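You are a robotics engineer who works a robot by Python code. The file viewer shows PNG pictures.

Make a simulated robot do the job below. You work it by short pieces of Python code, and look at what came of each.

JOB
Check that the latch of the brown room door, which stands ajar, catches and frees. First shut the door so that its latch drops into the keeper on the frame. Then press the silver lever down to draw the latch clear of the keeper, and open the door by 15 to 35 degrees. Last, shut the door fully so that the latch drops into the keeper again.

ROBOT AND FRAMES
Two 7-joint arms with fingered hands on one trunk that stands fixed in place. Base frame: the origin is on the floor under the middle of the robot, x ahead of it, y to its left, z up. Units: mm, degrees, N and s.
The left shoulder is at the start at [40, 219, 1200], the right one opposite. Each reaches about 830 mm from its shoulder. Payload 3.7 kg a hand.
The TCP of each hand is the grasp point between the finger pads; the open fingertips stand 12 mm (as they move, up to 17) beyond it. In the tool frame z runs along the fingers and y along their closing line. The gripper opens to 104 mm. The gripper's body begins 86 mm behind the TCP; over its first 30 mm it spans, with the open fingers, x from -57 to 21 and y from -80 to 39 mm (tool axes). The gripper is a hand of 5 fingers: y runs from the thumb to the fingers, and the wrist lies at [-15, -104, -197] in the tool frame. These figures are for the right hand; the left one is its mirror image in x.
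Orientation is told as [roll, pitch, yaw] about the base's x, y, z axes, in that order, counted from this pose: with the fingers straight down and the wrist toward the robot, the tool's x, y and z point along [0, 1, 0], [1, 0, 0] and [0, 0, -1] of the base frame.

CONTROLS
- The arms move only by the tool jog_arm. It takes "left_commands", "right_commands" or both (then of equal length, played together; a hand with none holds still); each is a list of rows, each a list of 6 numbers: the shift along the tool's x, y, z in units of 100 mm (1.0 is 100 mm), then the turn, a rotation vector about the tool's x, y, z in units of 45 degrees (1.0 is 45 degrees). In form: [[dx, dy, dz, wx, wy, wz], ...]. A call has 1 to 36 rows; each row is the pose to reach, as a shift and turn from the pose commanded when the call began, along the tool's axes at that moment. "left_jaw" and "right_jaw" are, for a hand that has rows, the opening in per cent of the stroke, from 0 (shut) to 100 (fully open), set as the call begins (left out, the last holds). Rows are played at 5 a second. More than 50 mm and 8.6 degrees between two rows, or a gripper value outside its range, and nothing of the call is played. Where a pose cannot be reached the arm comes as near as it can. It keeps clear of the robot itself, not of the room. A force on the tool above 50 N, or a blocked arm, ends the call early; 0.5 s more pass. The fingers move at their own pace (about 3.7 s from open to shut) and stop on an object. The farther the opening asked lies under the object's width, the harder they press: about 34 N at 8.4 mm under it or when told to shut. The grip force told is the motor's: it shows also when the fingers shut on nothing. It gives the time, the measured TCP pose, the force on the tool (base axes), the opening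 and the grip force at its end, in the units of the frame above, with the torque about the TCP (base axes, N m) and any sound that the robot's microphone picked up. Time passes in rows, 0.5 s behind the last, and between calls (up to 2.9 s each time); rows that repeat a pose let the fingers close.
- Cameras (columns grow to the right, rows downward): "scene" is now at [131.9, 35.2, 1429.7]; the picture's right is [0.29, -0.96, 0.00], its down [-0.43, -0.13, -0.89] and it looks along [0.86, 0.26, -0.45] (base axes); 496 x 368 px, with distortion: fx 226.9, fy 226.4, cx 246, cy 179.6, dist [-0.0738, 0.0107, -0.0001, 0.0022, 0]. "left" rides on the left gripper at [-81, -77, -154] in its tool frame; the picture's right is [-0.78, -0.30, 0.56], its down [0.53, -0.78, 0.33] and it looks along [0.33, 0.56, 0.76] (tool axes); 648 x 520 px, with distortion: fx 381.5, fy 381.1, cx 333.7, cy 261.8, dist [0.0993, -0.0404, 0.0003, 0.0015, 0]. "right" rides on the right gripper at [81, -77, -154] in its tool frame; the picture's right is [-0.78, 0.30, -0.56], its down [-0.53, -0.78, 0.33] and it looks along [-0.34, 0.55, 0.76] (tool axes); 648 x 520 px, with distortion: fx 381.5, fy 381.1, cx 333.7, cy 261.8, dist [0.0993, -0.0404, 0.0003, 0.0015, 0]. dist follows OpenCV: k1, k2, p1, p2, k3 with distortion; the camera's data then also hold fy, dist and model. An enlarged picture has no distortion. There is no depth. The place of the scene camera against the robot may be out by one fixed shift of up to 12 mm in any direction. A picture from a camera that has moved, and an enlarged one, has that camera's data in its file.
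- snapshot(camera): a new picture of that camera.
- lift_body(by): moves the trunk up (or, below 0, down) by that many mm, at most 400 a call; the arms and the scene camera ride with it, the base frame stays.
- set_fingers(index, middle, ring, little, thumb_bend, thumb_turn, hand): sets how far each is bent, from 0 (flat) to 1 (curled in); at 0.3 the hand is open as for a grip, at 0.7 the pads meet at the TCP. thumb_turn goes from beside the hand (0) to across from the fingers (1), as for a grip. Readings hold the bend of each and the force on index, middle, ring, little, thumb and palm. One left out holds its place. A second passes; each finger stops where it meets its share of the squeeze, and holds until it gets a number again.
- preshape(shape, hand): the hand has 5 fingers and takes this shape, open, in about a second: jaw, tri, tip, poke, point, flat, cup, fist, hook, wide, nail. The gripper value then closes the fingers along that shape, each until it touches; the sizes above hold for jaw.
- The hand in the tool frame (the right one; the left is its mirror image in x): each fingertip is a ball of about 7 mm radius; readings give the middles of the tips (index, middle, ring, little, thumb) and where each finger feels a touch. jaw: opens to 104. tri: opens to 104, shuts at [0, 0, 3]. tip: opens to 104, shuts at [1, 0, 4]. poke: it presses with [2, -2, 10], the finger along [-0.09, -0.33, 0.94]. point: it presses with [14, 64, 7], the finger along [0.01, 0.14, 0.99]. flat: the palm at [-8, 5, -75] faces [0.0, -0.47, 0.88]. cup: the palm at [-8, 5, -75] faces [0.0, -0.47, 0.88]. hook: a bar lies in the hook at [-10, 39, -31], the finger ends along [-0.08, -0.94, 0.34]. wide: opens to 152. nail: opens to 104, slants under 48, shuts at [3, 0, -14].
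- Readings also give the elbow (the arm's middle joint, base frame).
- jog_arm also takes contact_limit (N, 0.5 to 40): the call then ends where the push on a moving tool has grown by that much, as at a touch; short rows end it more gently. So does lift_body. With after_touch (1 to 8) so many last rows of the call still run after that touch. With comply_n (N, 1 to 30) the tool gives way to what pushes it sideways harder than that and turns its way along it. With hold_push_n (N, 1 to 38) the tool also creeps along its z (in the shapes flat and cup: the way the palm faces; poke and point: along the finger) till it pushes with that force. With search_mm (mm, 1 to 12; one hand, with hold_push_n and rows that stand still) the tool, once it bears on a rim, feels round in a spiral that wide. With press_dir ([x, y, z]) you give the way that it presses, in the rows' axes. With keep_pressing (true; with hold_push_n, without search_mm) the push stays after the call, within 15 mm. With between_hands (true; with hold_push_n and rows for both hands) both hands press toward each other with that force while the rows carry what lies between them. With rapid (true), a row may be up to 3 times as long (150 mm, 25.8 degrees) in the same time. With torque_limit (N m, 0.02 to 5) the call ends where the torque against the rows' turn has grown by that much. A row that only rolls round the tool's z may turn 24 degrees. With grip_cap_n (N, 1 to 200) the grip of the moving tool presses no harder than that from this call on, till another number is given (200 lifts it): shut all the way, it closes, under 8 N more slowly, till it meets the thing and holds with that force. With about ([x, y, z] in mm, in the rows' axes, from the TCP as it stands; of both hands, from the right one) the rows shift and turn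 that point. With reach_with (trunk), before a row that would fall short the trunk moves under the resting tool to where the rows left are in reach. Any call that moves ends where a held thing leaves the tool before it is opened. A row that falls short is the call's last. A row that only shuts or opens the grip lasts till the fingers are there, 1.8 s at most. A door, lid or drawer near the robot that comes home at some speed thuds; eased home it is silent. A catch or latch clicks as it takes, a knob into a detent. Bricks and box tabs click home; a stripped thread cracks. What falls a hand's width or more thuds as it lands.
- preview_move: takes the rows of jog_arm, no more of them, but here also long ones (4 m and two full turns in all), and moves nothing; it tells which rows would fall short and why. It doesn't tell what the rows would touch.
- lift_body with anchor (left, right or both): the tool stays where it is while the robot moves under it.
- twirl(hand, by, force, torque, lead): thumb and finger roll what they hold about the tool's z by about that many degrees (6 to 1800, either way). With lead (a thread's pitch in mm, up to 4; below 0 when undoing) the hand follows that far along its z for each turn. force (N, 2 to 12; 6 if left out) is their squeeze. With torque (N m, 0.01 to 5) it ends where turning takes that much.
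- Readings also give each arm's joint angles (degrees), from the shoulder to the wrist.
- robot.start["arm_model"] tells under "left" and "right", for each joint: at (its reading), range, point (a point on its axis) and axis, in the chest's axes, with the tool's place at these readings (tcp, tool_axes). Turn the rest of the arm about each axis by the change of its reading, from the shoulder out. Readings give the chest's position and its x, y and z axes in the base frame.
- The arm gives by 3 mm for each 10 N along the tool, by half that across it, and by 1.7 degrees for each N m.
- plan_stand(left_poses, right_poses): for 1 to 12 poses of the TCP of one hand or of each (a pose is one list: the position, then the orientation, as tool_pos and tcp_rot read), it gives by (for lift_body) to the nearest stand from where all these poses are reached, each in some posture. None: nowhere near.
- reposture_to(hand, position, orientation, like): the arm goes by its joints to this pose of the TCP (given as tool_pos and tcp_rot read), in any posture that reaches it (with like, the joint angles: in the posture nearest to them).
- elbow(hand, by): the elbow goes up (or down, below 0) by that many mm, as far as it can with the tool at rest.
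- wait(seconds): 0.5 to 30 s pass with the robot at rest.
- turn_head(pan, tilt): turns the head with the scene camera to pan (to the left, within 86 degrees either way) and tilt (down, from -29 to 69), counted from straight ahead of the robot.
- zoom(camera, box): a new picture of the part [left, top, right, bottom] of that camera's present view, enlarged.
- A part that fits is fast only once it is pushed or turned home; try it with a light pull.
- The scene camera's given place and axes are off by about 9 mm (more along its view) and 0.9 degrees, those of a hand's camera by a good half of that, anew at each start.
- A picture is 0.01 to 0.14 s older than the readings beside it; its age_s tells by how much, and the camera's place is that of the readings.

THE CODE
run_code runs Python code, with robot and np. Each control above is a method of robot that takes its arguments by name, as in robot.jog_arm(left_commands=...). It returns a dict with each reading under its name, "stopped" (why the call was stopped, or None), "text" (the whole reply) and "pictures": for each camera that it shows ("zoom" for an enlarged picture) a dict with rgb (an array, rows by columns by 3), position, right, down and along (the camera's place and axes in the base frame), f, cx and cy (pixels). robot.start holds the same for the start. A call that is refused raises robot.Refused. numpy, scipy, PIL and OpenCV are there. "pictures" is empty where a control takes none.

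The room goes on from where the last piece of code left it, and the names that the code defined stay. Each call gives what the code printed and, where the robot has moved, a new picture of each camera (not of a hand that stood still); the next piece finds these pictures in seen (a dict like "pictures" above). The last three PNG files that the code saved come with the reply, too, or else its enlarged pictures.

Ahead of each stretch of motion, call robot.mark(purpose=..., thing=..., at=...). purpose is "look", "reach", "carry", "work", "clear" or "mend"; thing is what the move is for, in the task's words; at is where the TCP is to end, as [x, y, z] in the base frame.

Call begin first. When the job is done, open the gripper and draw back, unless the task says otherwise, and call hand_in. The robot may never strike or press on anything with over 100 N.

Request:
begin()

```text
The code runs in /workdir/runs/start0.
time: 0.0
left_tool_pos: [451.9, 361.4, 1192.3]
left_tcp_rot: [-0.1, 0.0, 0.0]
left_wrist_force: [-0.1, 0.0, -0.1]
left_ft_torque: [0.02, 0.0, -0.03]
left_gripper_width: 103.7
left_grasp_force: 0.0
left_shape: jaw
left_bend: [0.3, 0.3, 0.3, 0.3, 0.3, 0.97]
left_finger forces: [0.0, 0.0, 0.0, 0.0, 0.0, 0.1]
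left_fingertips: [[-5.9, 58.3, 2.8], [11.2, 59.1, 3.6], [27.8, 59.6, -0.8], [43.3, 57.4, -18.9], [-0.3, -59.0, 2.5]]
left_joint angles: [-13.9, 113.9, 34.7, 107.8, 99.1, -68.2, 32.6]
left_elbow: [88.7, 504.8, 1329.3]
right_tool_pos: [511.0, 6.1, 1198.3]
right_tcp_rot: [0.0, -0.1, 0.0]
right_wrist_force: [-0.4, -0.7, -0.4]
right_ft_torque: [-0.01, 0.02, 0.01]
right_gripper_width: 103.7
right_grasp_force: 0.0
right_shape: jaw
right_bend: [0.3, 0.3, 0.3, 0.3, 0.3, 0.97]
right_finger forces: [0.0, 0.0, 0.0, 0.0, 0.1, 0.2]
right_fingertips: [[5.9, 58.1, 3.3], [-10.8, 59.0, 5.0], [-27.6, 58.9, -0.4], [-43.4, 57.0, -18.7], [-0.3, -58.6, 1.9]]
right_joint angles: [121.5, 15.7, -94.0, 89.2, -95.3, 84.3, -106.1]
right_elbow: [307.6, -286.0, 1359.0]
trunk travel left (down, up): [-436.0, 35.0]
chest position: [3.2, 0.9, 1199.2]
chest axes: [[1.0, 0.0004, -0.002], [-0.0004, 1.0, -0.0017], [0.002, 0.0017, 1.0]]
head pan, tilt: [16.7, 26.5]
at 0 s; pictures: scene, right, left
```

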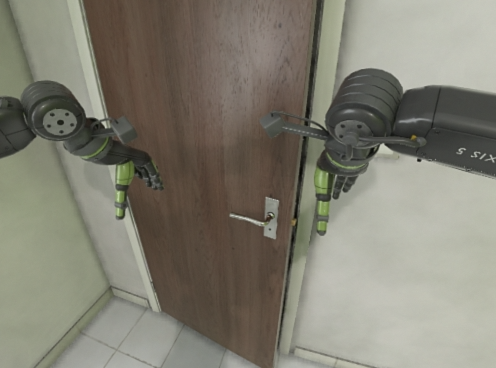

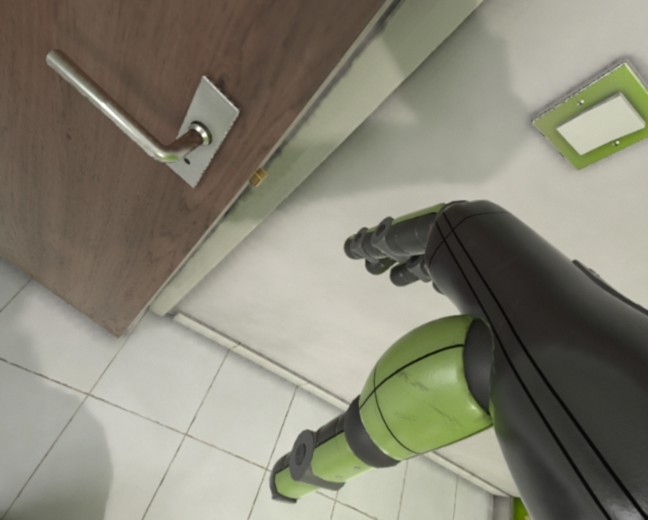

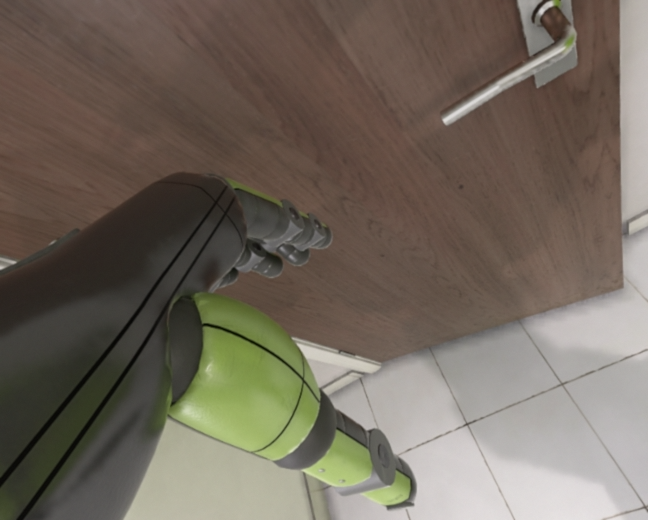

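```python
import json
print(robot.start.keys())
for k,p in robot.start['pictures'].items():
    print(k,{a:(b if a!='rgb' else b.shape) for a,b in p.items()})
print(robot.start['arm_model'])
z1=robot.zoom(camera='scene',box=[215,170,325,260])
z2=robot.zoom(camera='right',box=[30,20,310,240])
z3=robot.zoom(camera='left',box=[420,0,648,180])
for z in (z1,z2,z3):
    print({a:(b if a!='rgb' else b.shape) for a,b in z['pictures']['zoom'].items()})
print(z1['text'])
```

```text
dict_keys(['stopped', 'text', 'time', 'left_tool_pos', 'left_tcp_rot', 'left_wrist_force', 'left_ft_torque', 'left_gripper_width', 'left_grasp_force', 'left_shape', 'left_bend', 'left_finger forces', 'left_fingertips', 'left_joint angles', 'left_elbow', 'right_tool_pos', 'right_tcp_rot', 'right_wrist_force', 'right_ft_torque', 'right_gripper_width', 'right_grasp_force', 'right_shape', 'right_bend', 'right_finger forces', 'right_fingertips', 'right_joint angles', 'right_elbow', 'trunk travel left (down, up)', 'chest position', 'chest axes', 'head pan, tilt', 'pictures', 'arm_model'])
scene {'position': array([ 131.9,   35.2, 1429.7]), 'right': array([ 0.2879, -0.9577,  0.001 ]), 'down': array([-0.4296, -0.1301, -0.8936]), 'along': array([ 0.8559,  0.2568, -0.4488]), 'f': 226.9, 'cx': 246.0, 'cy': 179.6, 'fy': 226.4, 'dist': array([-0.0738,  0.0107, -0.0001,  0.0022,  0.    ]), 'model': 'radial', 'age_s': 0.027, 'rgb': (368, 496, 3)}
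right {'position': array([ 433.3,   86.8, 1353.6]), 'right': array([ 0.2971, -0.7759,  0.5565]), 'down': array([-0.7768, -0.5353, -0.3317]), 'along': array([ 0.5553, -0.3338, -0.7618]), 'f': 381.5, 'cx': 333.7, 'cy': 261.8, 'fy': 381.1, 'dist': array([ 0.0993, -0.0404,  0.0003,  0.0015,  0.    ]), 'model': 'radial', 'age_s': 0.045, 'rgb': (520, 648, 3)}
left {'position': array([ 375.5,  281.9, 1345.1]), 'right': array([-0.2952, -0.7769, -0.5561]), 'down': array([-0.7778,  0.5334, -0.3323]), 'along': array([ 0.5548,  0.3344, -0.7618]), 'f': 381.5, 'cx': 333.7, 'cy': 261.8, 'fy': 381.1, 'dist': array([ 0.0993, -0.0404,  0.0003,  0.0015,  0.    ]), 'model': 'radial', 'age_s': 0.031, 'rgb': (520, 648, 3)}
{'left': {'at': [-13.87, 113.88, 34.75, 107.81, 99.11, -68.15, 32.64], 'range': [[-66.0, 170.0], [-23.0, 147.0], [-147.0, 147.0], [2.0, 144.0], [-164.0, 164.0], [-115.0, 115.0], [-172.0, 172.0]], 'point': [[37.6, 148.6, 0.9], [37.6, 217.1, 1.0], [46.8, 304.1, 38.6], [86.6, 502.3, 132.4], [173.5, 471.5, 158.2], [342.5, 372.0, 193.1], [375.7, 372.2, 149.2]], 'axis': [[0.0, -1.0, -0.0017], [0.9713, 0.0004, -0.2378], [-0.0963, -0.9138, -0.3947], [0.375, 0.334, -0.8648], [-0.8484, 0.4996, -0.1749], [-0.4283, -0.842, -0.3279], [-0.6045, -0.0028, 0.7966]], 'slides': [False, False, False, False, False, False, False], 'tcp': [447.6, 357.6, -3.9], 'tool_axes': [[-0.0016, 1.0, 0.0023], [1.0, 0.0016, 0.0034], [0.0034, 0.0023, -1.0]]}, 'right': {'at': [121.52, 15.74, -94.03, 89.18, -95.26, 84.34, -106.1], 'range': [[-66.0, 170.0], [-23.0, 147.0], [-147.0, 147.0], [2.0, 144.0], [-164.0, 164.0], [-115.0, 115.0], [-172.0, 172.0]], 'point': [[37.6, -152.6, 0.4], [37.6, -221.2, 0.3], [115.6, -247.1, 48.3], [302.9, -288.3, 162.0], [345.3, -204.4, 180.6], [400.9, -14.1, 198.6], [434.1, -13.9,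 154.8]], 'axis': [[0.0, -1.0, -0.0017], [0.5246, 0.0014, -0.8514], [0.8195, -0.2721, 0.5044], [-0.507, 0.0663, 0.8594], [0.2789, 0.956, 0.0909], [-0.7656, 0.2785, -0.5799], [0.6044, 0.0025, -0.7967]], 'slides': [False, False, False, False, False, False, False], 'tcp': [505.9, 1.5, 1.8], 'tool_axes': [[-0.0006, 1.0, 0.0027], [1.0, 0.0005, 0.0032], [0.0032, 0.0027, -1.0]]}}
{'position': array([ 131.9,   35.2, 1429.7]), 'right': array([ 0.2879, -0.9577,  0.001 ]), 'down': array([-0.4296, -0.1301, -0.8936]), 'along': array([ 0.8559,  0.2568, -0.4488]), 'f': 912.9, 'cx': 149.9, 'cy': 38.9, 'age_s': 0.027, 'rgb': (369, 496, 3)}
{'position': array([ 433.3,   86.8, 1353.6]), 'right': array([ 0.2971, -0.7759,  0.5565]), 'down': array([-0.7768, -0.5353, -0.3317]), 'along': array([ 0.5553, -0.3338, -0.7618]), 'f': 920.5, 'cx': 704.0, 'cy': 568.2, 'age_s': 0.045, 'rgb': (520, 648, 3)}
{'position': array([ 375.5,  281.9, 1345.1]), 'right': array([-0.2952, -0.7769, -0.5561]), 'down': array([-0.7778,  0.5334, -0.3323]), 'along': array([ 0.5548,  0.3344, -0.7618]), 'f': 1137.8, 'cx': -245.3, 'cy': 752.5, 'age_s': 0.031, 'rgb': (520, 648, 3)}
4.02 times; it has an f, cx and cy of its own
at 0 s; pictures: 002_zoom.png, 003_zoom.png, 004_zoom.png
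```

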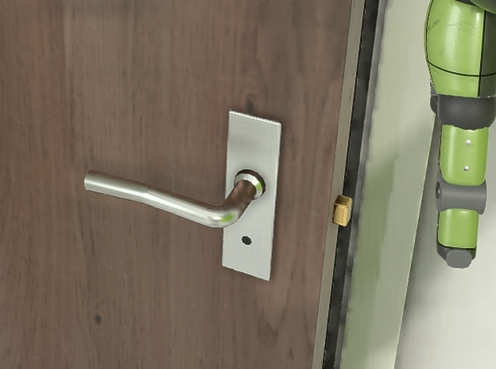

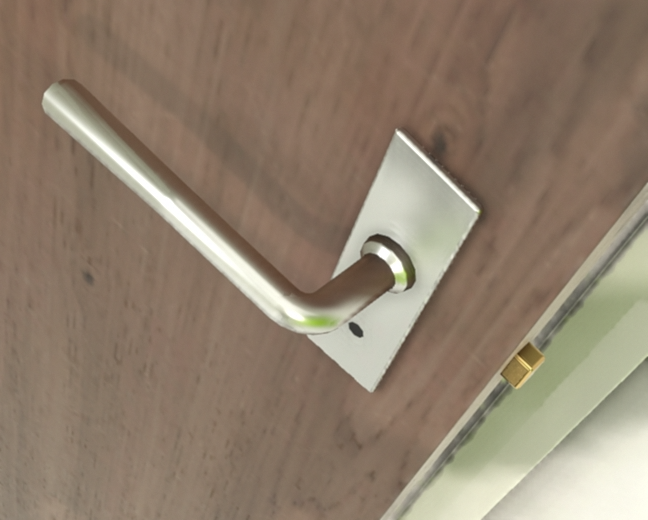

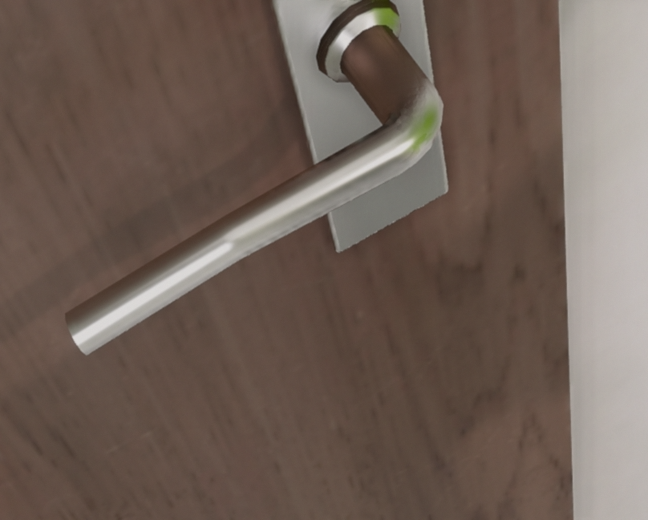

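```python
import cv2
from PIL import Image
from scipy.spatial.transform import Rotation as Rot
np.set_printoptions(precision=2,suppress=True)
def ray(p,u,v):
    if 'dist' in p:
        K=np.array([[p['f'],0,p['cx']],[0,p.get('fy',p['f']),p['cy']],[0,0,1]])
        x,y=cv2.undistortPointsIter(np.array([[[u,v]]],float),K,np.array(p['dist']),None,None,(3,50,1e-8))[0,0]
    else:
        x=(u-p['cx'])/p['f'];y=(v-p['cy'])/p['f']
    d=x*np.array(p['right'])+y*np.array(p['down'])+np.array(p['along'])
    return np.array(p['position'],float),d/np.linalg.norm(d)
def tri(*obs):
    A=np.zeros((3,3));b=np.zeros(3);rs=[]
    for p,u,v in obs:
        o,d=ray(p,u,v);M=np.eye(3)-np.outer(d,d);A+=M;b+=M@o;rs.append((o,M))
    X=np.linalg.solve(A,b)
    return X,[round(float(np.linalg.norm(M@(X-o))),1) for o,M in rs]
def onz(p,u,v,z=0):
    o,d=ray(p,u,v);return o+d*(z-o[2])/d[2]
def proj(p,X):
    d=np.array(X,float)-p['position'];c=np.array([d@p['right'],d@p['down'],d@p['along']])
    K=np.array([[p['f'],0,p['cx']],[0,p.get('fy',p['f']),p['cy']],[0,0,1]])
    return cv2.projectPoints(c[None],np.zeros(3),np.zeros(3),K,np.array(p.get('dist',np.zeros(5))))[0][0,0]
S0,R0,L0=[robot.start['pictures'][k] for k in('scene','right','left')]
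a,b,c=[z['pictures']['zoom'] for z in (z1,z2,z3)]
print('tip',tri((a,86,181),(b,57,93),(c,76,335)))
print('plate BL',tri((a,222,266),(c,338,251)))
print('plate BR',tri((a,269,280),(b,372,392),(c,447,190)))
print('plate TL',tri((a,229,111),(b,398,129)))
print('plate TR',tri((a,281,123),(b,480,210)))
print('rose',tri((a,249,184),(b,388,264),(c,358,40)))
print('bend',tri((a,220,218),(b,305,314),(c,420,128)))
print('latch',tri((a,342,210),(b,523,366)))
print('door foot free',onz(R0,118,337),onz(L0,623,288),tri((R0,118,337),(L0,623,288)))
print('door foot hinge',onz(L0,382,363),onz(S0,161,311),tri((L0,382,363),(S0,161,311)))
print('door foot', onz(R0,0,258), onz(L0,520,320))
print('wall',onz(R0,175,319),onz(R0,330,400),onz(R0,490,492),onz(S0,295,355),onz(S0,112,293),onz(S0,148,307))
z4=robot.zoom(camera='scene',box=[60,0,200,105])
z5=robot.zoom(camera='scene',box=[100,230,220,320])
z6=robot.zoom(camera='left',box=[280,300,440,428])
```

```text
tip (array([ 687.2 ,  251.85, 1013.39]), [6.7, 4.8, 4.1])
plate BL (array([716.81, 145.69, 926.72]), [4.6, 4.6])
plate BR (array([711.69, 106.82, 927.98]), [5.4, 4.5, 3.9])
plate TL (array([ 753.03,  155.67, 1048.84]), [0.5, 0.5])
plate TR (array([ 741.18,  111.52, 1052.47]), [0.1, 0.1])
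rose (array([ 711.17,  127.75, 1019.16]), [6.0, 3.6, 4.1])
bend (array([ 661.89,  138.73, 1021.38]), [6.7, 4.8, 4.3])
latch (array([749.75,  57.32, 974.7 ]), [0.8, 0.8])
door foot free [723.39  75.76   0.  ] [703.35  61.56   0.  ] (array([697.79,  74.35,  68.19]), [10.9, 10.9])
door foot hinge [833.68 834.28   0.  ] [833.29 834.23   0.  ] (array([834.11, 834.99,  -1.51]), [0.1, 0.1])
door foot [780.98 441.01   0.  ] [748.05 336.43   0.  ]
wall [848.89 -37.     0.  ] [ 852.11 -704.48    0.  ] [  840.43 -1660.26     0.  ] [827.75 -42.89   0.  ] [ 833.75 1253.69    0.  ] [829.32 935.22   0.  ]
at 0 s; pictures: 005_zoom.png, 006_zoom.png, 007_zoom.png
```

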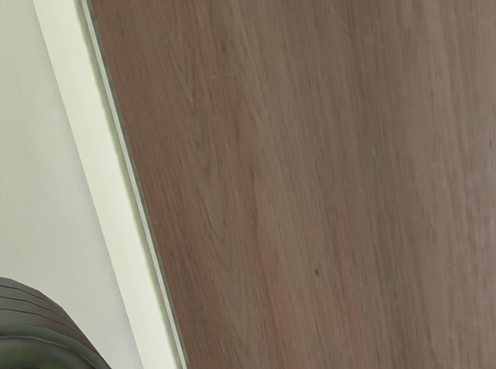

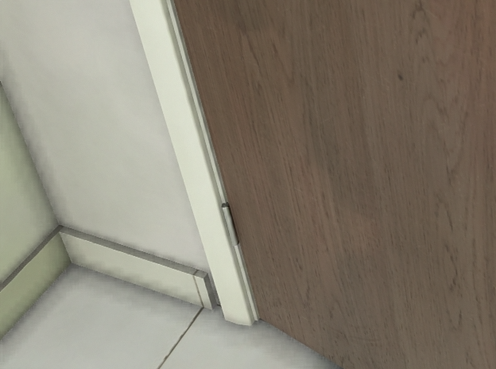

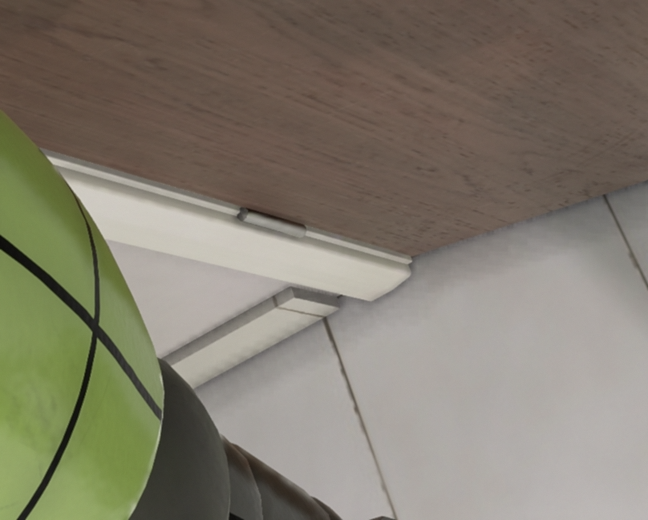

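```python
z7=robot.zoom(camera='scene',box=[200,278,322,368])
z8=robot.zoom(camera='right',box=[0,240,280,464])
z9=robot.zoom(camera='left',box=[400,200,648,440])
```

```text
at 0 s; pictures: 008_zoom.png, 009_zoom.png, 010_zoom.png
```

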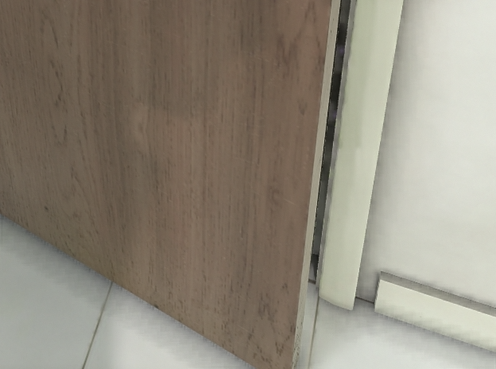

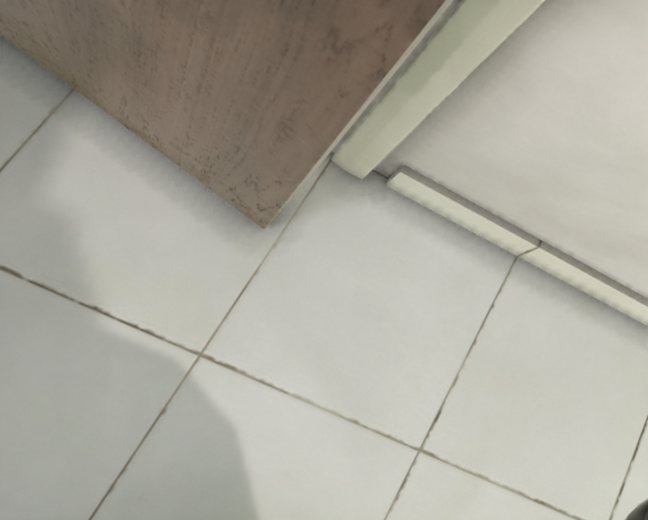

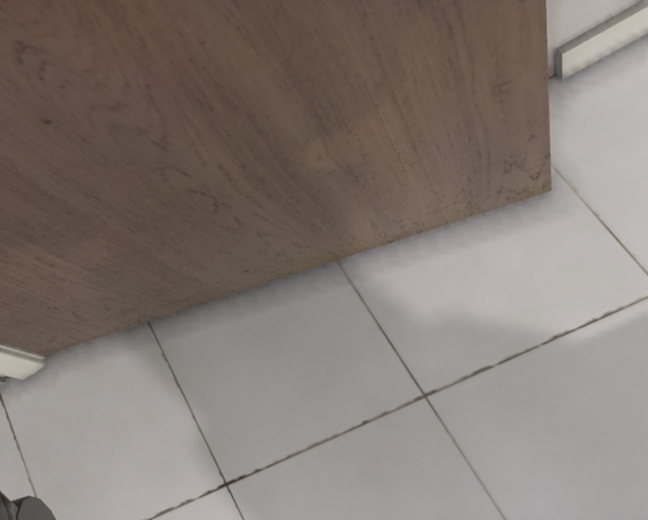

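```python
z10=robot.zoom(camera='scene',box=[222,186,304,247])
z11=robot.zoom(camera='right',box=[130,70,280,195])
z12=robot.zoom(camera='scene',box=[40,260,200,368])
```

```text
at 0 s; pictures: 011_zoom.png, 012_zoom.png, 013_zoom.png
```

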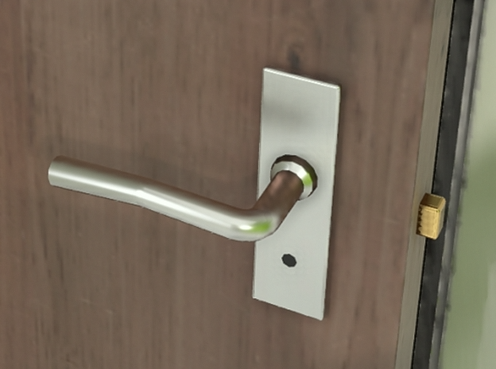

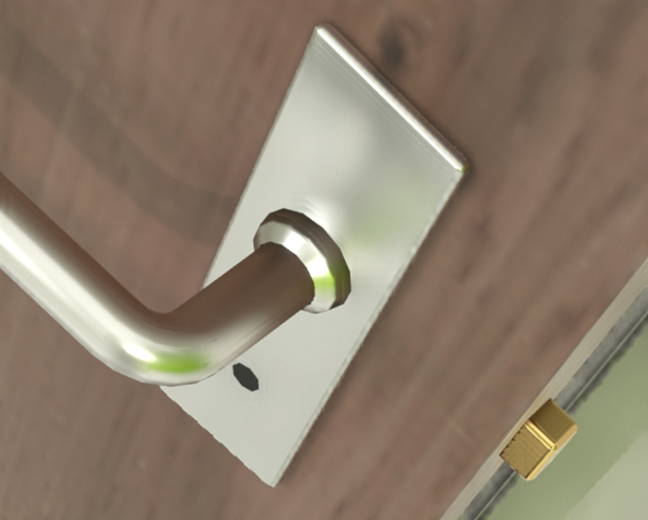

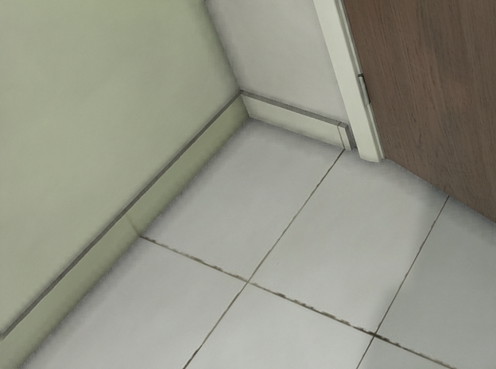

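```python
Z={i:globals()['z%d'%i]['pictures']['zoom'] for i in range(1,13)}
print('tiles R',onz(Z[8],201,354),onz(Z[8],420,450))
print('tiles L',onz(Z[9],425,396),onz(Z[9],226,484))
print('tiles S',onz(Z[12],374,335),onz(Z[12],248,282))
from scipy.optimize import least_squares
camof={1:'s',2:'r',3:'l',4:'s',5:'s',6:'l',7:'s',8:'r',9:'l',10:'s',11:'r',12:'s'}
def corr(p,c):
    q=dict(p);Rm=Rot.from_rotvec(np.radians(c[3:])).as_matrix()
    q['position']=np.array(p['position'])+c[:3]
    for k in('right','down','along'):q[k]=Rm@np.array(p[k])
    return q
names=dict(hx=834,hy=835,ang=9.5,W=780,zb=8,ps=715,pw=22,pzt=1060,pzb=930,pt=4,lz=1010,ln=55,ls=590,rs=715,tx=530,ty=40,T=300,ta=0,kz=980,hz1=200,hz2=280,hs=0,hn=5,ks=600,kzz=850,k2s=715,k2z=1070,sx=850,sy=-37,fx=820,fy=900)
keys=list(names)
def model(x):
    P=dict(zip(keys,x[18:]));an=np.radians(P['ang'])
    e=np.array([-np.sin(an),-np.cos(an),0]);n=np.array([-np.cos(an),np.sin(an),0]);H=np.array([P['hx'],P['hy'],0])
    D=lambda s,k,z:H+e*s+n*k+[0,0,z]
    t=np.radians(P['ta']);Tl=lambda j:np.array([P['tx']-np.sin(t)*P['T']*j,P['ty']+np.cos(t)*P['T']*j,0])
    obs=[(D(P['ls'],P['ln'],P['lz']),[(10,52,171),(2,56,95),(3,76,335)]),
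     (D(P['ps']-P['pw'],P['pt'],P['pzb']),[(10,253,297),(3,338,251),(11,160,388)]),
     (D(P['ps']+P['pw'],P['pt'],P['pzb']),[(10,322,319),(11,274,487),(3,447,190)]),
     (D(P['ps']-P['pw'],P['pt'],P['pzt']),[(10,264,69),(11,318,27)]),
     (D(P['ps']+P['pw'],P['pt'],P['pzt']),[(10,340,87),(11,465,171)]),
     (D(P['ps'],P['pt'],P['kz']),[(10,289,260),(11,246,377)]),
     (D(P['ps'],P['pt']+4,P['lz']),[(10,293.5,178),(11,301,263),(3,358,40)]),
     (D(P['W'],0,P['zb']),[(8,264,227),(9,551,190)]),
     (D(P['hs'],P['hn'],P['hz1']),[(5,236,243),(6,304,232)]),
     (D(P['hs'],P['hn'],P['hz2']),[(5,225,206),(6,243,214)]),
     (D(P['ks'],0,P['kzz']),[(1,98,319),(2,88,278)]),
     (D(P['k2s'],0,P['k2z']),[(10,293,56),(11,392,48)]),
     (np.array([P['sx'],P['sy'],0]),[(7,375,311),(8,387,186),(9,562,79)]),
     (np.array([P['fx'],P['fy'],0]),[(5,225,321),(6,371,301)]),
     (Tl(0),[(8,201,354)]),(Tl(-1),[(8,420,450)]),(Tl(1),[(9,425,396)]),(Tl(2),[(9,226,484),(12,374,335)]),(Tl(3),[(12,248,282)])]
    return P,obs,D
def res(x):
    C=dict(s=x[:6],r=x[6:12],l=x[12:18]);P,obs,D=model(x);r=[]
    for X,os in obs:
        for i,u,v in os:
            p=corr(Z[i],C[camof[i]]);sig=0.4*p['f']/(226.9 if camof[i]=='s' else 381.5)
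            r+=list((proj(p,X)-[u,v])/sig)
    for i,u,v in[(8,0,38),(9,45,356),(9,338,261),(7,0,216),(7,255,368),(5,260,320)]:
        p=corr(Z[i],C[camof[i]]);A=proj(p,D(0,0,P['zb']));B=proj(p,D(780,0,P['zb']));t=(B-A)/np.linalg.norm(B-A)
        r.append(((u-A[0])*t[1]-(v-A[1])*t[0])/1.5)
    for i,u,v in[(3,559,0),(3,573,519),(9,546,0),(10,434,0),(10,395,368),(2,380,519),(2,647,183),(7,331,0)]:
        p=corr(Z[i],C[camof[i]]);A=proj(p,D(P['W'],0,0));B=proj(p,D(P['W'],0,1100));t=(B-A)/np.linalg.norm(B-A)
        r.append(((u-A[0])*t[1]-(v-A[1])*t[0])/2)
    r+=list(x[:3]/8)+list(x[3:6]/0.6)+list(x[6:9]/3)+list(x[9:12]/0.35)+list(x[12:15]/3)+list(x[15:18]/0.35)
    r+=[P['hs']/1,(P['hn']-5)/5,(P['zb']-8)/4,(P['pt']-4)/2,(P['rs']-715)]
    return np.array(r)
sol=least_squares(res,np.r_[np.zeros(18),list(names.values())],loss='soft_l1',diff_step=None,x_scale='jac')
P,obs,D=model(sol.x);print(sol.cost,sol.x[:18].reshape(3,6));print({k:round(v,1) for k,v in P.items()});print(res(sol.x))
print('tip',D(P['ls'],P['ln'],P['lz']),'rose',D(P['ps'],0,P['lz']))
C=dict(s=sol.x[:6],r=sol.x[6:12],l=sol.x[12:18]);ZC={i:corr(Z[i],C[camof[i]]) for i in Z}
print('bend',tri((ZC[1],220,218),(ZC[2],305,314),(ZC[3],420,128)))
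print('latch',tri((ZC[1],342,210),(ZC[2],523,366)))
print('frame foot',onz(ZC[8],333,162),onz(ZC[8],361,179),onz(ZC[7],352,309),onz(ZC[7],320,296),onz(ZC[6],411,274),onz(ZC[6],371,301))
print('wall',onz(ZC[8],645,326),onz(ZC[8],387,186),onz(ZC[5],205,307),onz(ZC[5],72,265))
```

```text
tiles R [556.97  51.32   0.  ] [ 555.25 -248.13    0.  ]
tiles L [537.91 340.57   0.  ] [538.1  642.13   0.  ]
tiles S [538.63 641.79   0.  ] [538.49 938.3    0.  ]
13.822069526320966 [[ 0.93 -0.09  6.12  0.04 -0.1   0.07]
 [-1.58 -0.1   2.88 -0.27  0.5   0.15]
 [ 1.4   0.11 -6.7   0.18 -0.17 -0.11]]
{'hx': np.float64(835.0), 'hy': np.float64(830.8), 'ang': np.float64(9.7), 'W': np.float64(775.0), 'zb': np.float64(8.8), 'ps': np.float64(713.5), 'pw': np.float64(20.3), 'pzt': np.float64(1080.8), 'pzb': np.float64(932.4), 'pt': np.float64(3.7), 'lz': np.float64(1022.4), 'ln': np.float64(55.7), 'ls': np.float64(598.6), 'rs': np.float64(715.0), 'tx': np.float64(543.2), 'ty': np.float64(44.8), 'T': np.float64(300.0), 'ta': np.float64(0.0), 'kz': np.float64(965.3), 'hz1': np.float64(211.7), 'hz2': np.float64(302.8), 'hs': np.float64(0.0), 'hn': np.float64(4.4), 'ks': np.float64(570.0), 'kzz': np.float64(818.2), 'k2s': np.float64(707.4), 'k2z': np.float64(1088.4), 'sx': np.float64(832.2), 'sy': np.float64(-36.6), 'fx': np.float64(822.5), 'fy': np.float64(892.7)}
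[ 0.61 -1.28 -0.85  0.3  -0.11 -1.2  -0.04  0.13 -0.6   0.84  0.14 -1.19
 -0.01  0.26 -0.04  0.03 -0.22 -0.05 -0.19 -0.46  0.25  0.26 -0.13 -0.04
 -0.52 -0.26  0.4   0.35  1.49  0.27 -0.4  -0.24  0.13  0.3   1.    0.34
  0.11  1.97 -0.12  0.23 -0.22  0.62 -0.24 -0.4  -0.13 -0.74  0.4   0.24
 -0.34  0.1   0.13 -0.03  0.02  0.87  0.12 -0.19  0.07  0.23 -0.9  -0.82
  0.57 -0.47  0.14 -0.37  0.11  0.23 -0.11  0.65  0.09 -0.16 -0.68 -0.37
  0.15  0.17  0.48  0.39 -0.15 -0.19 -1.25  0.58 -0.4  -0.27 -0.3   0.53
  0.01  0.09 -0.15  0.21 -0.37 -0.03 -0.2   0.16  0.12 -0.01  0.76  0.06
 -0.17  0.12 -0.53 -0.03  0.96 -0.77  1.42  0.42  0.47  0.04 -2.23  0.52
 -0.47 -0.31  0.   -0.12  0.2  -0.17  0.  ]
tip [ 679.19  250.12 1022.41] rose [ 714.78  127.51 1022.41]
bend (array([ 658.89,  139.84, 1024.78]), [1.0, 1.3, 0.8])
latch (array([ 722.14,   57.85, 1003.14]), [0.0, 0.0])
frame foot [825.71  41.31   0.  ] [823.19  -2.85   0.  ] [825.32  -4.04   0.  ] [828.14  43.41   0.  ] [827.3  844.34   0.  ] [822.92 892.6    0.  ]
wall [ 829.51 -493.84    0.  ] [831.8 -38.3   0. ] [832.45 942.15   0.  ] [ 828.35 1228.67    0.  ]
at 0 s; pictures: none, as the robot has not moved
```

```python
def sn(X,ang=None):
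    an=np.radians(P['ang'] if ang is None else ang);r=np.array(X)-[P['hx'],P['hy'],0]
    return np.array([r@[-np.sin(an),-np.cos(an),0],r@[-np.cos(an),np.sin(an),0],r[2]])
m=tri((ZC[10],143,195),(ZC[2],170,204),(ZC[3],232,241));print(m,sn(m[0]))
m=tri((ZC[10],52,171),(ZC[2],56,95),(ZC[3],76,335));print(m,sn(m[0]))
print('dia',45/ZC[3]['f']*((m[0]-ZC[3]['position'])@ZC[3]['along']))
RB=np.array([[0,1,0],[1,0,0],[0,0,-1.]]).T
def Rof(rpy):return Rot.from_euler('xyz',rpy,degrees=True).as_matrix()@RB
def rpyof(R):return Rot.from_matrix(R@RB.T).as_euler('xyz',degrees=True)
def rows(poses,base):
    p0,R0_=base
    return [[float(v) for v in np.r_[R0_.T@(p-p0)/100,Rot.from_matrix(R0_.T@R).as_rotvec(degrees=True)/45]] for p,R in poses]
G=dict(H=np.array([P['hx'],P['hy'],0]),ps=P['ps'],lz=P['lz'],r=72,n=58,dz=0,pitch=-60,deep=3)
def pose(a,l=0,back=0):
    # door angle a, lever angle l
    Rg=Rof([0,G['pitch'],0])
    rel=np.array([-G['n'],G['r'],G['dz']])+Rg[:,2]*(G['deep']-back)
    Rl=Rot.from_euler('x',-l,degrees=True).as_matrix();Rd=Rot.from_euler('z',-a,degrees=True).as_matrix()
    return G['H']+Rd@(np.array([0,-G['ps'],G['lz']])+Rl@rel),Rd@Rl@Rg
cur=(np.array(robot.start['left_tool_pos']),Rof(robot.start['left_tcp_rot']))
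for pt in(-45,-60,-70):
    G['pitch']=pt
    seq=[pose(9.7,0,70),pose(9.7),pose(0),pose(-1),pose(0,20),pose(0,45),pose(5,45),pose(12,0),pose(22),pose(10),pose(0),pose(0,0,100)]
    print(pt,robot.preview_move(left_commands=rows(seq,cur))['text'])
    print(robot.plan_stand(left_poses=[[float(v) for v in np.r_[p,rpyof(R)]] for p,R in seq])['text'])
```

```text
(array([ 665.06,  197.39, 1027.1 ]), [0.8, 0.8, 0.4]) [ 653.01   60.78 1027.1 ]
(array([ 680.13,  250.68, 1020.56]), [0.9, 0.6, 0.5]) [ 597.93   54.91 1020.56]
dia 15.814317247592435
-45 left hand would fall short: row 3, 4, 5, 6, 7, 8, 11, 12 (row 3: joint 1, 2 at its end (1 is at the shoulder); short by 109.0 mm and 10.0 degrees; another posture of the arm reaches the last pose; with reach_with the robot looks for a place from which the rows are in reach)
left fingertips at the last pose, as now bent (base frame): [[751.0, 183.0, 1130.0], [752.0, 200.0, 1130.0], [750.0, 217.0, 1134.0], [735.0, 232.0, 1145.0], [668.0, 189.0, 1048.0]]
by: -100.0
-60 left hand would fall short: row 2, 3, 4, 5, 6, 7, 8, 10, 11, 12 (row 2: joint 1, 2 at its end (1 is at the shoulder); short by 45.0 mm and 0.0 degrees; another posture of the arm reaches the last pose; with reach_with the robot looks for a place from which the rows are in reach)
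left fingertips at the last pose, as now bent (base frame): [[724.0, 183.0, 1120.0], [725.0, 200.0, 1120.0], [722.0, 217.0, 1123.0], [704.0, 232.0, 1130.0], [665.0, 189.0, 1019.0]]
by: -200.0
-70 left hand would fall short: row 1, 2, 3, 4, 5, 6, 7, 8, 9, 10, 11, 12 (row 1: joint 1, 2 at its end (1 is at the shoulder); short by 12.0 mm and 3.0 degrees; another posture of the arm reaches the last pose; with reach_with the robot looks for a place from which the rows are in reach)
left fingertips at the last pose, as now bent (base frame): [[708.0, 183.0, 1109.0], [709.0, 200.0, 1110.0], [706.0, 217.0, 1112.0], [687.0, 232.0, 1116.0], [667.0, 189.0, 1000.0]]
by: -200.0
at 0 s; pictures: scene
```

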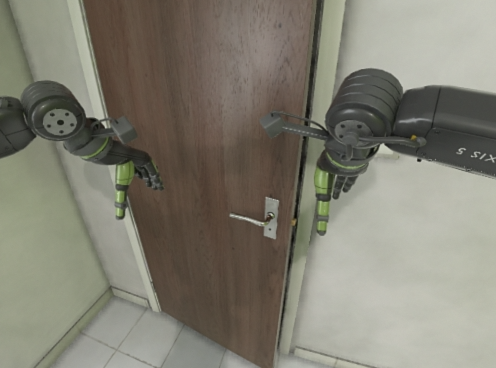

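```python
AM=robot.start['arm_model'];CP=np.array(robot.start['chest position']);CA=np.array(robot.start['chest axes']).T
def fk(h,q,dz=0,pts=False):
    m=AM[h];R=np.eye(3);t=np.zeros(3);out=[]
    for i in range(7):
        pt=np.array(m['point'][i]);ax=np.array(m['axis'][i]);out.append(R@pt+t)
        Ri=Rot.from_rotvec(ax/np.linalg.norm(ax)*np.radians(q[i]-m['at'][i])).as_matrix()
        t=R@(pt-Ri@pt)+t;R=R@Ri
    p=CP+CA@(R@np.array(m['tcp'])+t)+[0,0,dz];Rr=CA@R@np.array(m['tool_axes']).T
    if pts:return p,Rr,[CP+CA@o+[0,0,dz] for o in out]
    return p,Rr
print(fk('left',AM['left']['at'],pts=True))
def ik(h,T,q0,dz=0,w=0.02):
    lo,hi=np.array(AM[h]['range']).T
    def f(q):
        p,R=fk(h,q,dz);return np.r_[p-T[0],5*Rot.from_matrix(R@T[1].T).as_rotvec(degrees=True),w*(q-q0)]
    s=least_squares(f,np.clip(q0,lo+1,hi-1),bounds=(lo,hi));return s.x,np.linalg.norm(s.fun[:6])
rng=np.random.default_rng(0)
for pt in(-30,-45,-60):
  G['pitch']=pt
  for h in('left','right'):
    lo,hi=np.array(AM[h]['range']).T
    print(pt,h)
    for k in range(8):
        q,e=ik(h,pose(0,30),rng.uniform(lo,hi),w=0.002)
        if e<2:print('  ',q.round(0),fk(h,q,pts=True)[2][3].round(0),round(min((q-lo).min(),(hi-q).min())))
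curR=(np.array(robot.start['right_tool_pos']),Rof(robot.start['right_tcp_rot']))
for pt in(-30,-45,-60):
    G['pitch']=pt
    seq=[pose(9.7,0,70),pose(9.7),pose(0),pose(-1),pose(0,20),pose(0,45),pose(5,45),pose(12,0),pose(22),pose(10),pose(0),pose(0,0,100)]
    print(pt,robot.preview_move(right_commands=rows(seq,curR))['text'])
```

```text
(array([ 450.65,  358.67, 1193.8 ]), array([[-0.,  1.,  0.],
       [ 1.,  0.,  0.],
       [ 0.,  0., -1.]]), [array([  40.74,  149.52, 1199.77]), array([  40.72,  218.02, 1199.76]), array([  49.96,  305.08, 1237.19]), array([  89.86,  503.46, 1330.57]), array([ 176.83,  472.74, 1356.25]), array([ 345.94,  373.37, 1390.98]), array([ 379.05,  373.5 , 1347.02])])
-30 left
   [  99.   18. -147.   54.  151.   15.   18.] [ 344.  307. 1231.] 0
   [  52.    3.    2.   54. -156.   38. -172.] [ 302.  234. 1020.] 0
   [ 99. -11. 147.  54. -31. -34. -90.] [ 353.  168. 1232.] 0
   [  54.   -7.   23.   53. -164.   42.  172.] [ 307.  189. 1029.] 0
   [  53.   11.  -15.   54. -150.   34. -159.] [ 301.  272. 1026.] 13
   [  59.   22.  -43.   54. -144.   27. -137.] [ 305.  322. 1058.] 20
   [  75.   29.  -85.   54. -147.   16.  -97.] [ 319.  354. 1129.] 17
-30 right
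-45 left
   [ 47. -12.  26.  59.  22. -25. -18.] [ 282.  158. 1001.] 11
   [  78.   28. -101.   59.  -23.  -30.  149.] [ 321.  352. 1135.] 23
   [ 64.  28. -71.  59. 159.  25. -58.] [ 303.  349. 1078.] 5
   [  44.   -3.    6.   59. -164.   22. -172.] [277. 206. 987.] 0
   [ 57. -23.  55.  59.  23. -31. -48.] [ 296.  109. 1045.] 0
-45 right
-60 left
   [ 49.  17. -46.  55. 115.  28. -44.] [ 282.  298. 1010.] 40
   [ 46. -19.  37.  55.  79. -14. -86.] [ 272.  126. 1002.] 4
   [  73.   24. -102.   55.  -38.  -47.  162.] [ 324.  327. 1107.] 10
   [ 50. -23.  49.  55.  73. -20. -91.] [ 279.  108. 1020.] 0
   [ 56.  22. -65.  55. 125.  35. -35.] [ 296.  320. 1040.] 39
   [ 42.   7. -19.  55. 102.  15. -56.] [268. 248. 979.] 30
   [  50.  -23.   49.   55. -107.   20.   89.] [ 279.  108. 1020.] 0
-60 right
-30 right hand would fall short: row 1, 2, 3, 4, 5, 6, 7, 8, 9, 10, 11, 12 (row 1: joint 2 at its end (1 is at the shoulder); short by 34.0 mm and 4.0 degrees; no clear posture reaches the last pose from here; with reach_with the robot looks for a place from which the rows are in reach)
right fingertips at the last pose, as now bent (base frame): [[779.0, 194.0, 1133.0], [780.0, 177.0, 1133.0], [778.0, 160.0, 1136.0], [767.0, 145.0, 1152.0], [677.0, 188.0, 1076.0]]
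-45 right hand would fall short: row 1, 2, 3, 4, 5, 6, 7, 8, 9, 10, 11, 12 (row 1: joint 2, 5 at its end (1 is at the shoulder); short by 28.0 mm and 5.0 degrees; no clear posture reaches the last pose from here; it does with the tool turned by [21.0, 0.0, 21.0] degrees about the base axes; with reach_with the robot looks for a place from which the rows are in reach)
right fingertips at the last pose, as now bent (base frame): [[750.0, 194.0, 1131.0], [751.0, 177.0, 1130.0], [748.0, 160.0, 1133.0], [734.0, 145.0, 1145.0], [666.0, 188.0, 1049.0]]
-60 right hand would fall short: row 1, 2, 3, 4, 5, 6, 7, 8, 9, 10, 11, 12 (row 1: joint 2, 5 at its end (1 is at the shoulder); short by 42.0 mm and 10.0 degrees; the last pose is in reach with the trunk moved by -50.0 mm; with reach_with the robot looks for a place from which the rows are in reach)
right fingertips at the last pose, as now bent (base frame): [[723.0, 194.0, 1120.0], [724.0, 177.0, 1121.0], [721.0, 160.0, 1123.0], [703.0, 145.0, 1130.0], [663.0, 188.0, 1020.0]]
at 0 s; pictures: scene
```

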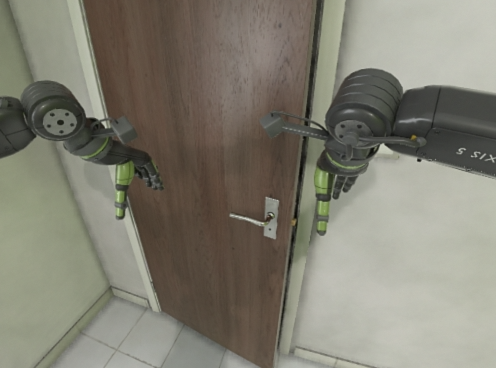

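```python
lo,hi=np.array(AM['left']['range']).T
q_start=np.array(AM['left']['at'])
def ikfix(T,q0,j,val,dz=0):
    def f(q):
        p,R=fk('left',q,dz);return np.r_[p-T[0],5*Rot.from_matrix(R@T[1].T).as_rotvec(degrees=True),(q[j]-val)*0.3]
    s=least_squares(f,np.clip(q0,lo+1,hi-1),bounds=(lo,hi));return s.x,np.linalg.norm(s.fun[:6])
def swing(q1):
    mn=1e9;dev=0;p1=fk('left',q1)[0];L=0;pl=cur[0];ymin=1e9
    for t in np.linspace(0,1,21):
        p,R=fk('left',q_start+(q1-q_start)*t)
        L+=np.linalg.norm(p-pl);pl=p
        for c_ in([-24,74,11],[58,74,11],[0,-68,11],[-81,-77,-154]):
            X=p+R@np.array(c_,float);mn=min(mn,sn(X)[1]);ymin=min(ymin,X[1])
        d=(p1-cur[0])/np.linalg.norm(p1-cur[0]);dev=max(dev,np.linalg.norm(np.cross(p-cur[0],d)))
    return round(mn),round(dev),round(L),round(ymin)
for pt in(-45,-60):
    G['pitch']=pt
    seq=[pose(9.7),pose(5),pose(0),pose(0,20),pose(0,40),pose(5,40),pose(9,20),pose(12,0),pose(17),pose(22)]
    for q0 in([20,40,-50,100,30,-35,60],[20,30,-40,100,120,30,-30]):
      for j2 in(10,25,40,55):
        q,e=ikfix(pose(9.7,0,80),np.array(q0,float),1,j2)
        print(pt,'pre',q.round(0),round(e,1),fk('left',q,pts=True)[2][3].round(0),swing(q))
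        for i,T in enumerate(seq):
            q,e=ik('left',T,q)
            if i in(2,4,9):print('       ',q.round(0),round(e,1))
```

```text
-45 pre [ 28.  10.   2. 112.  20. -58.  -5.] 0.0 [203. 274. 933.] (52, 159, 479, 165)
        [ 47.  -4.   4.  64.  -2. -29.  -3.] 0.0
        [ 44.  -4.   9.  56.  25. -19.   6.] 0.0
        [  9.  31.   6. 116.  53. -43. -14.] 0.0
-45 pre [ 29.  25. -10. 112.  19. -52.  13.] 0.0 [197. 349. 956.] (52, 157, 472, 165)
        [ 47.   5. -11.  64.  -5. -30.  15.] 0.0
        [ 44.   3.  -4.  56.  17. -16.  28.] 0.0
        [ 10.  53. -10. 116.  43. -26.  13.] 0.0
-45 pre [ 34.  40. -25. 112.  16. -47.  34.] 0.0 [ 195.  416. 1005.] (52, 158, 470, 165)
        [ 51.  14. -27.  64.  -7. -31.  36.] 0.0
        [ 45.   8. -15.  56.   7. -15.  50.] 0.0
        [ 16.  64. -24. 116.  24. -18.  41.] 0.0
-45 pre [ 52.  55. -52. 112.   8. -43.  63.] 0.0 [ 201.  469. 1088.] (52, 164, 488, 165)
        [ 60.  24. -54.  64.  -8. -33.  64.] 0.0
        [ 48.  16. -31.  56. -10. -15.  83.] 0.0
        [ 29.  72. -42. 116.  -2. -16.  74.] 0.0
-45 pre [ 123.   46. -147.  112.  164.   46.  -46.] 2.6 [ 240.  439. 1310.] (48, 85, 412, 116)
        [  59.   24.  -56.   64.  164.   32. -108.] 14.2
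        [ 59.  25. -63.  56. 152.  21. -50.] 0.0
        [ 73.  77. -94. 116. 146.  21. -65.] 0.0
-45 pre [ 123.   46. -147.  112.  164.   46.  -46.] 2.6 [ 240.  440. 1310.] (48, 85, 411, 116)
        [  59.   24.  -56.   64.  164.   32. -108.] 14.2
        [ 59.  25. -63.  56. 152.  21. -50.] 0.0
        [ 73.  77. -94. 116. 146.  21. -65.] 0.0
-45 pre [ 123.   46. -147.  112.  164.   46.  -46.] 2.5 [ 240.  440. 1310.] (48, 85, 411, 117)
        [  59.   24.  -56.   64.  164.   32. -108.] 14.2
        [ 59.  25. -63.  56. 152.  21. -50.] 0.0
        [ 73.  77. -94. 116. 146.  21. -65.] 0.0
-45 pre [ 123.   46. -147.  112.  164.   46.  -46.] 2.5 [ 239.  440. 1310.] (48, 85, 410, 117)
        [  59.   24.  -56.   64.  164.   32. -108.] 14.2
        [ 59.  25. -63.  56. 152.  21. -50.] 0.0
        [ 73.  77. -94. 116. 146.  21. -65.] 0.0
-60 pre [ 16.  10.   3. 112.  27. -32. -12.] 0.0 [144. 274. 904.] (78, 150, 444, 169)
        [ 42.  -5.   6.  62.  14.  -7. -22.] 0.0
        [41. -7.  9. 53. 32.  3. -3.] 0.0
        [  2.  47.  -7. 113.  52.  -5.  -4.] 0.0
-60 pre [ 16.  25.  -9. 112.   9. -27.  19.] 0.0 [141. 349. 928.] (78, 161, 463, 169)
        [ 42.  -1.  -1.  62. -11.  -7.  10.] 0.0
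        [41. -9. 11. 53.  3.  3. 24.] 0.0
        [  3.  49. -10. 113.  22.  -3.  27.] 0.0
-60 pre [ 21.  40. -23. 112. -15. -28.  57.] 0.0 [149. 416. 976.] (78, 178, 494, 169)
        [ 43.   5. -13.  62. -42. -11.  53.] 0.0
        [ 42. -10.  15.  53. -36.   3.  59.] 0.0
        [  3.  51. -11. 113. -11.  -3.  62.] 0.0
-60 pre [ 38.  55. -50. 112. -33. -36.  92.] 0.0 [ 170.  469. 1054.] (78, 198, 541, 169)
        [ 53.  22. -50.  62. -52. -27.  98.] 0.0
        [ 47.  14. -41.  53. -70. -27. 147.] 0.0
        [ 29.  71. -52. 113. -75. -25. 142.] 0.0
-60 pre [  22.   40.  -24.  112.  164.   28. -122.] 1.6 [149. 416. 976.] (78, 39, 280, 168)
        [  43.    6.  -13.   62.  137.   11. -125.] 0.0
        [  42.  -11.   16.   53.  142.   -3. -120.] 0.0
        [   3.   51.  -12.  113.  164.    3. -113.] 0.0
-60 pre [  22.   41.  -24.  112.  164.   28. -122.] 0.8 [149. 418. 978.] (78, 39, 280, 168)
        [  43.    6.  -14.   62.  137.   11. -124.] 0.0
        [  42.  -11.   16.   53.  141.   -4. -119.] 0.0
        [   3.   51.  -12.  113.  164.    3. -113.] 0.0
-60 pre [  22.   41.  -25.  112.  164.   28. -121.] 0.1 [149. 420. 980.] (78, 39, 279, 169)
        [  43.    6.  -14.   62.  136.   11. -123.] 0.0
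        [  42.  -11.   16.   53.  140.   -4. -118.] 0.0
        [   3.   51.  -12.  113.  164.    3. -113.] 0.0
-60 pre [ 38.  55. -50. 112. 147.  36. -88.] 0.0 [ 170.  469. 1054.] (78, 30, 267, 169)
        [ 53.  22. -50.  62. 128.  27. -82.] 0.0
        [ 47.  14. -41.  53. 110.  27. -33.] 0.0
        [ 28.  71. -52. 113. 105.  25. -38.] 0.0
at 0 s; pictures: none, as the robot has not moved
```

```python
for pt in(-65,-70,-75):
    G['pitch']=pt
    seq=[pose(9.7),pose(5),pose(0),pose(0,20),pose(0,40),pose(5,40),pose(9,20),pose(12,0),pose(17),pose(22),pose(11),pose(0),pose(0,0,120)]
    for j2 in(30,42,55):
        q,e=ikfix(pose(9.7,0,80),np.array([30,40,-40,110,130,35,-70.]),1,j2)
        print(pt,'pre',q.round(0),round(e,1),fk('left',q,pts=True)[2][3].round(0),swing(q))
        for i,T in enumerate(seq):
            q,e=ik('left',T,q)
            if i in(2,4,9,12):print('       ',q.round(0),round(e,1))
```

```text
-65 pre [  15.   31.  -15.  111.  164.   19. -132.] 0.0 [130. 376. 939.] (87, 34, 278, 169)
        [  41.   -3.    3.   59.  145.   -2. -149.] 0.0
        [  43.  -14.   23.   49.  157.  -12. -142.] 0.0
        [   1.   44.   -7.  110.  164.   -3. -119.] 0.0
        [  38.   32.  -41.   98.  139.   39. -101.] 0.0
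-65 pre [  20.   42.  -27.  111.  143.   25. -101.] 0.0 [141. 424. 979.] (87, 30, 269, 169)
        [ 45.  12. -27.  59.  99.  17. -75.] 0.0
        [ 45.   8. -30.  49.  90.  27. -25.] 0.0
        [ 16.  66. -38. 110.  91.  25. -30.] 0.0
        [ 48.  40. -58.  98. 139.  47. -87.] 0.0
-65 pre [ 36.  55. -52. 111. 132.  37. -75.] 0.0 [ 166.  469. 1050.] (87, 38, 274, 169)
        [ 54.  22. -55.  59. 114.  30. -64.] 0.0
        [ 50.  14. -50.  49. 107.  36. -23.] 0.0
        [ 32.  71. -59. 110.  95.  33. -29.] 0.0
        [ 55.  42. -68.  98. 140.  51. -81.] 0.0
-70 pre [  13.   30.  -15.  108.  135.   13. -105.] 0.0 [120. 372. 933.] (95, 41, 279, 169)
        [  43.  -10.   18.   55.  126.  -14. -144.] 0.0
        [  47.  -19.   39.   44.  143.  -22. -141.] 0.0
        [  -0.   36.   -3.  108.  155.  -10. -116.] 0.0
        [  22.    3.   -6.   96.  154.   12. -151.] 0.0
-70 pre [ 19.  42. -29. 108. 119.  24. -79.] 0.0 [135. 423. 976.] (95, 55, 288, 169)
        [ 48.  16. -41.  55.  88.  26. -52.] 0.0
        [ 47.   8. -39.  44.  89.  37. -17.] 0.0
        [ 18.  65. -43. 108.  82.  32. -23.] 0.0
        [ 43.  37. -54.  96. 126.  45. -81.] 0.0
-70 pre [ 37.  55. -57. 108. 118.  41. -62.] 0.0 [ 166.  468. 1050.] (95, 60, 293, 169)
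        [ 55.  22. -61.  55. 104.  36. -50.] 0.0
        [ 52.  12. -56.  44. 104.  43. -15.] 0.0
        [ 35.  70. -65. 108.  89.  41. -24.] 0.0
        [ 51.  41. -67.  96. 128.  52. -74.] 0.0
-75 pre [ 12.  30. -17. 105.  92.  14. -63.] 0.0 [115. 372. 932.] (103, 94, 339, 169)
        [ 48.  14. -38.  50.  70.  30. -37.] 0.0
        [ 48.   3. -34.  36.  76.  41.  -9.] 0.0
        [ 12.  59. -35. 105.  69.  33. -16.] 0.0
        [ 31.  28. -38.  92. 107.  35. -77.] 0.0
-75 pre [ 18.  42. -32. 105.  98.  28. -59.] 0.0 [133. 422. 975.] (103, 85, 325, 169)
        [ 50.  16. -46.  50.  79.  34. -39.] 0.0
        [ 49.   5. -42.  36.  84.  44.  -9.] 0.0
        [ 18.  63. -44. 105.  75.  38. -18.] 0.0
        [ 36.  33. -47.  92. 110.  41. -73.] 0.0
-75 pre [ 40.  55. -65. 105. 107.  48. -52.] 0.0 [ 174.  467. 1055.] (101, 81, 320, 169)
        [ 58.  21. -68.  50.  99.  43. -40.] 0.0
        [ 54.   9. -62.  36. 103.  51.  -9.] 0.0
        [ 39.  68. -72. 105.  85.  49. -21.] 0.0
        [ 49.  40. -68.  92. 118.  54. -66.] 0.0
at 0 s; pictures: none, as the robot has not moved
```

```python
G['pitch']=-65;G['n']=60;G['dz']=2
def fl(x):return [float(v) for v in x]
def show(r):
    print('t',r['time'],'stopped',r['stopped'])
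    for k in('tool_pos','tcp_rot','wrist_force','ft_torque','gripper_width','grasp_force','finger forces','joint angles'):print('  ',k,r['left_'+k])
    for k in r:
        if k not in robot.start:print('  *',k,r[k])
T=pose(9.7,0,80);print(T[0],rpyof(T[1]))
robot.mark(purpose='reach',thing='silver lever of the brown door',at=fl(pose(9.7)[0]))
r=robot.reposture_to(hand='left',position=fl(T[0]),orientation=fl(rpyof(T[1])),like=[36,55,-52,111,132,37,-75])
print(r['text']);cmd=T
```

```text
[ 598.99  220.34 1056.96] [  0.  -65.   -9.7]
time: 3.6
left_tool_pos: [599.0, 220.4, 1055.9]
left_tcp_rot: [0.0, -65.0, -9.8]
left_wrist_force: [-0.7, -0.6, 0.2]
left_ft_torque: [0.03, -0.02, 0.03]
left_gripper_width: 103.7
left_grasp_force: 0.0
left_shape: jaw
left_bend: [0.3, 0.3, 0.3, 0.3, 0.3, 0.97]
left_finger forces: [0.1, 0.0, 0.0, 0.0, 0.0, 0.1]
left_fingertips: [[-5.9, 58.3, 2.8], [11.2, 59.1, 3.6], [27.8, 59.6, -0.8], [43.3, 57.4, -18.9], [-0.3, -59.0, 2.5]]
left_joint angles: [36.2, 55.3, -52.0, 111.8, 132.8, 37.8, -76.3]
left_elbow: [163.2, 470.8, 1047.5]
right_tool_pos: [511.0, 5.9, 1198.4]
right_tcp_rot: [-0.1, 0.0, 0.0]
right_wrist_force: [0.1, -0.4, 0.0]
right_ft_torque: [0.0, 0.02, -0.01]
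right_gripper_width: 103.7
right_grasp_force: 0.1
right_shape: jaw
right_bend: [0.3, 0.3, 0.3, 0.3, 0.3, 0.97]
right_finger forces: [0.0, 0.1, 0.0, 0.1, 0.0, 0.0]
right_fingertips: [[5.9, 58.1, 3.3], [-10.8, 59.0, 5.0], [-27.6, 58.9, -0.4], [-43.4, 57.0, -18.7], [-0.3, -58.6, 1.9]]
right_joint angles: [121.6, 15.6, -94.0, 89.1, -95.2, 84.4, -106.1]
right_elbow: [305.5, -285.8, 1359.3]
trunk travel left (down, up): [-436.0, 35.0]
chest position: [3.5, 0.7, 1199.2]
chest axes: [[1.0, 0.0, -0.0024], [0.0, 1.0, -0.0013], [0.0024, 0.0013, 1.0]]
head pan, tilt: [16.7, 26.5]
at 4 s; pictures: scene, left
```

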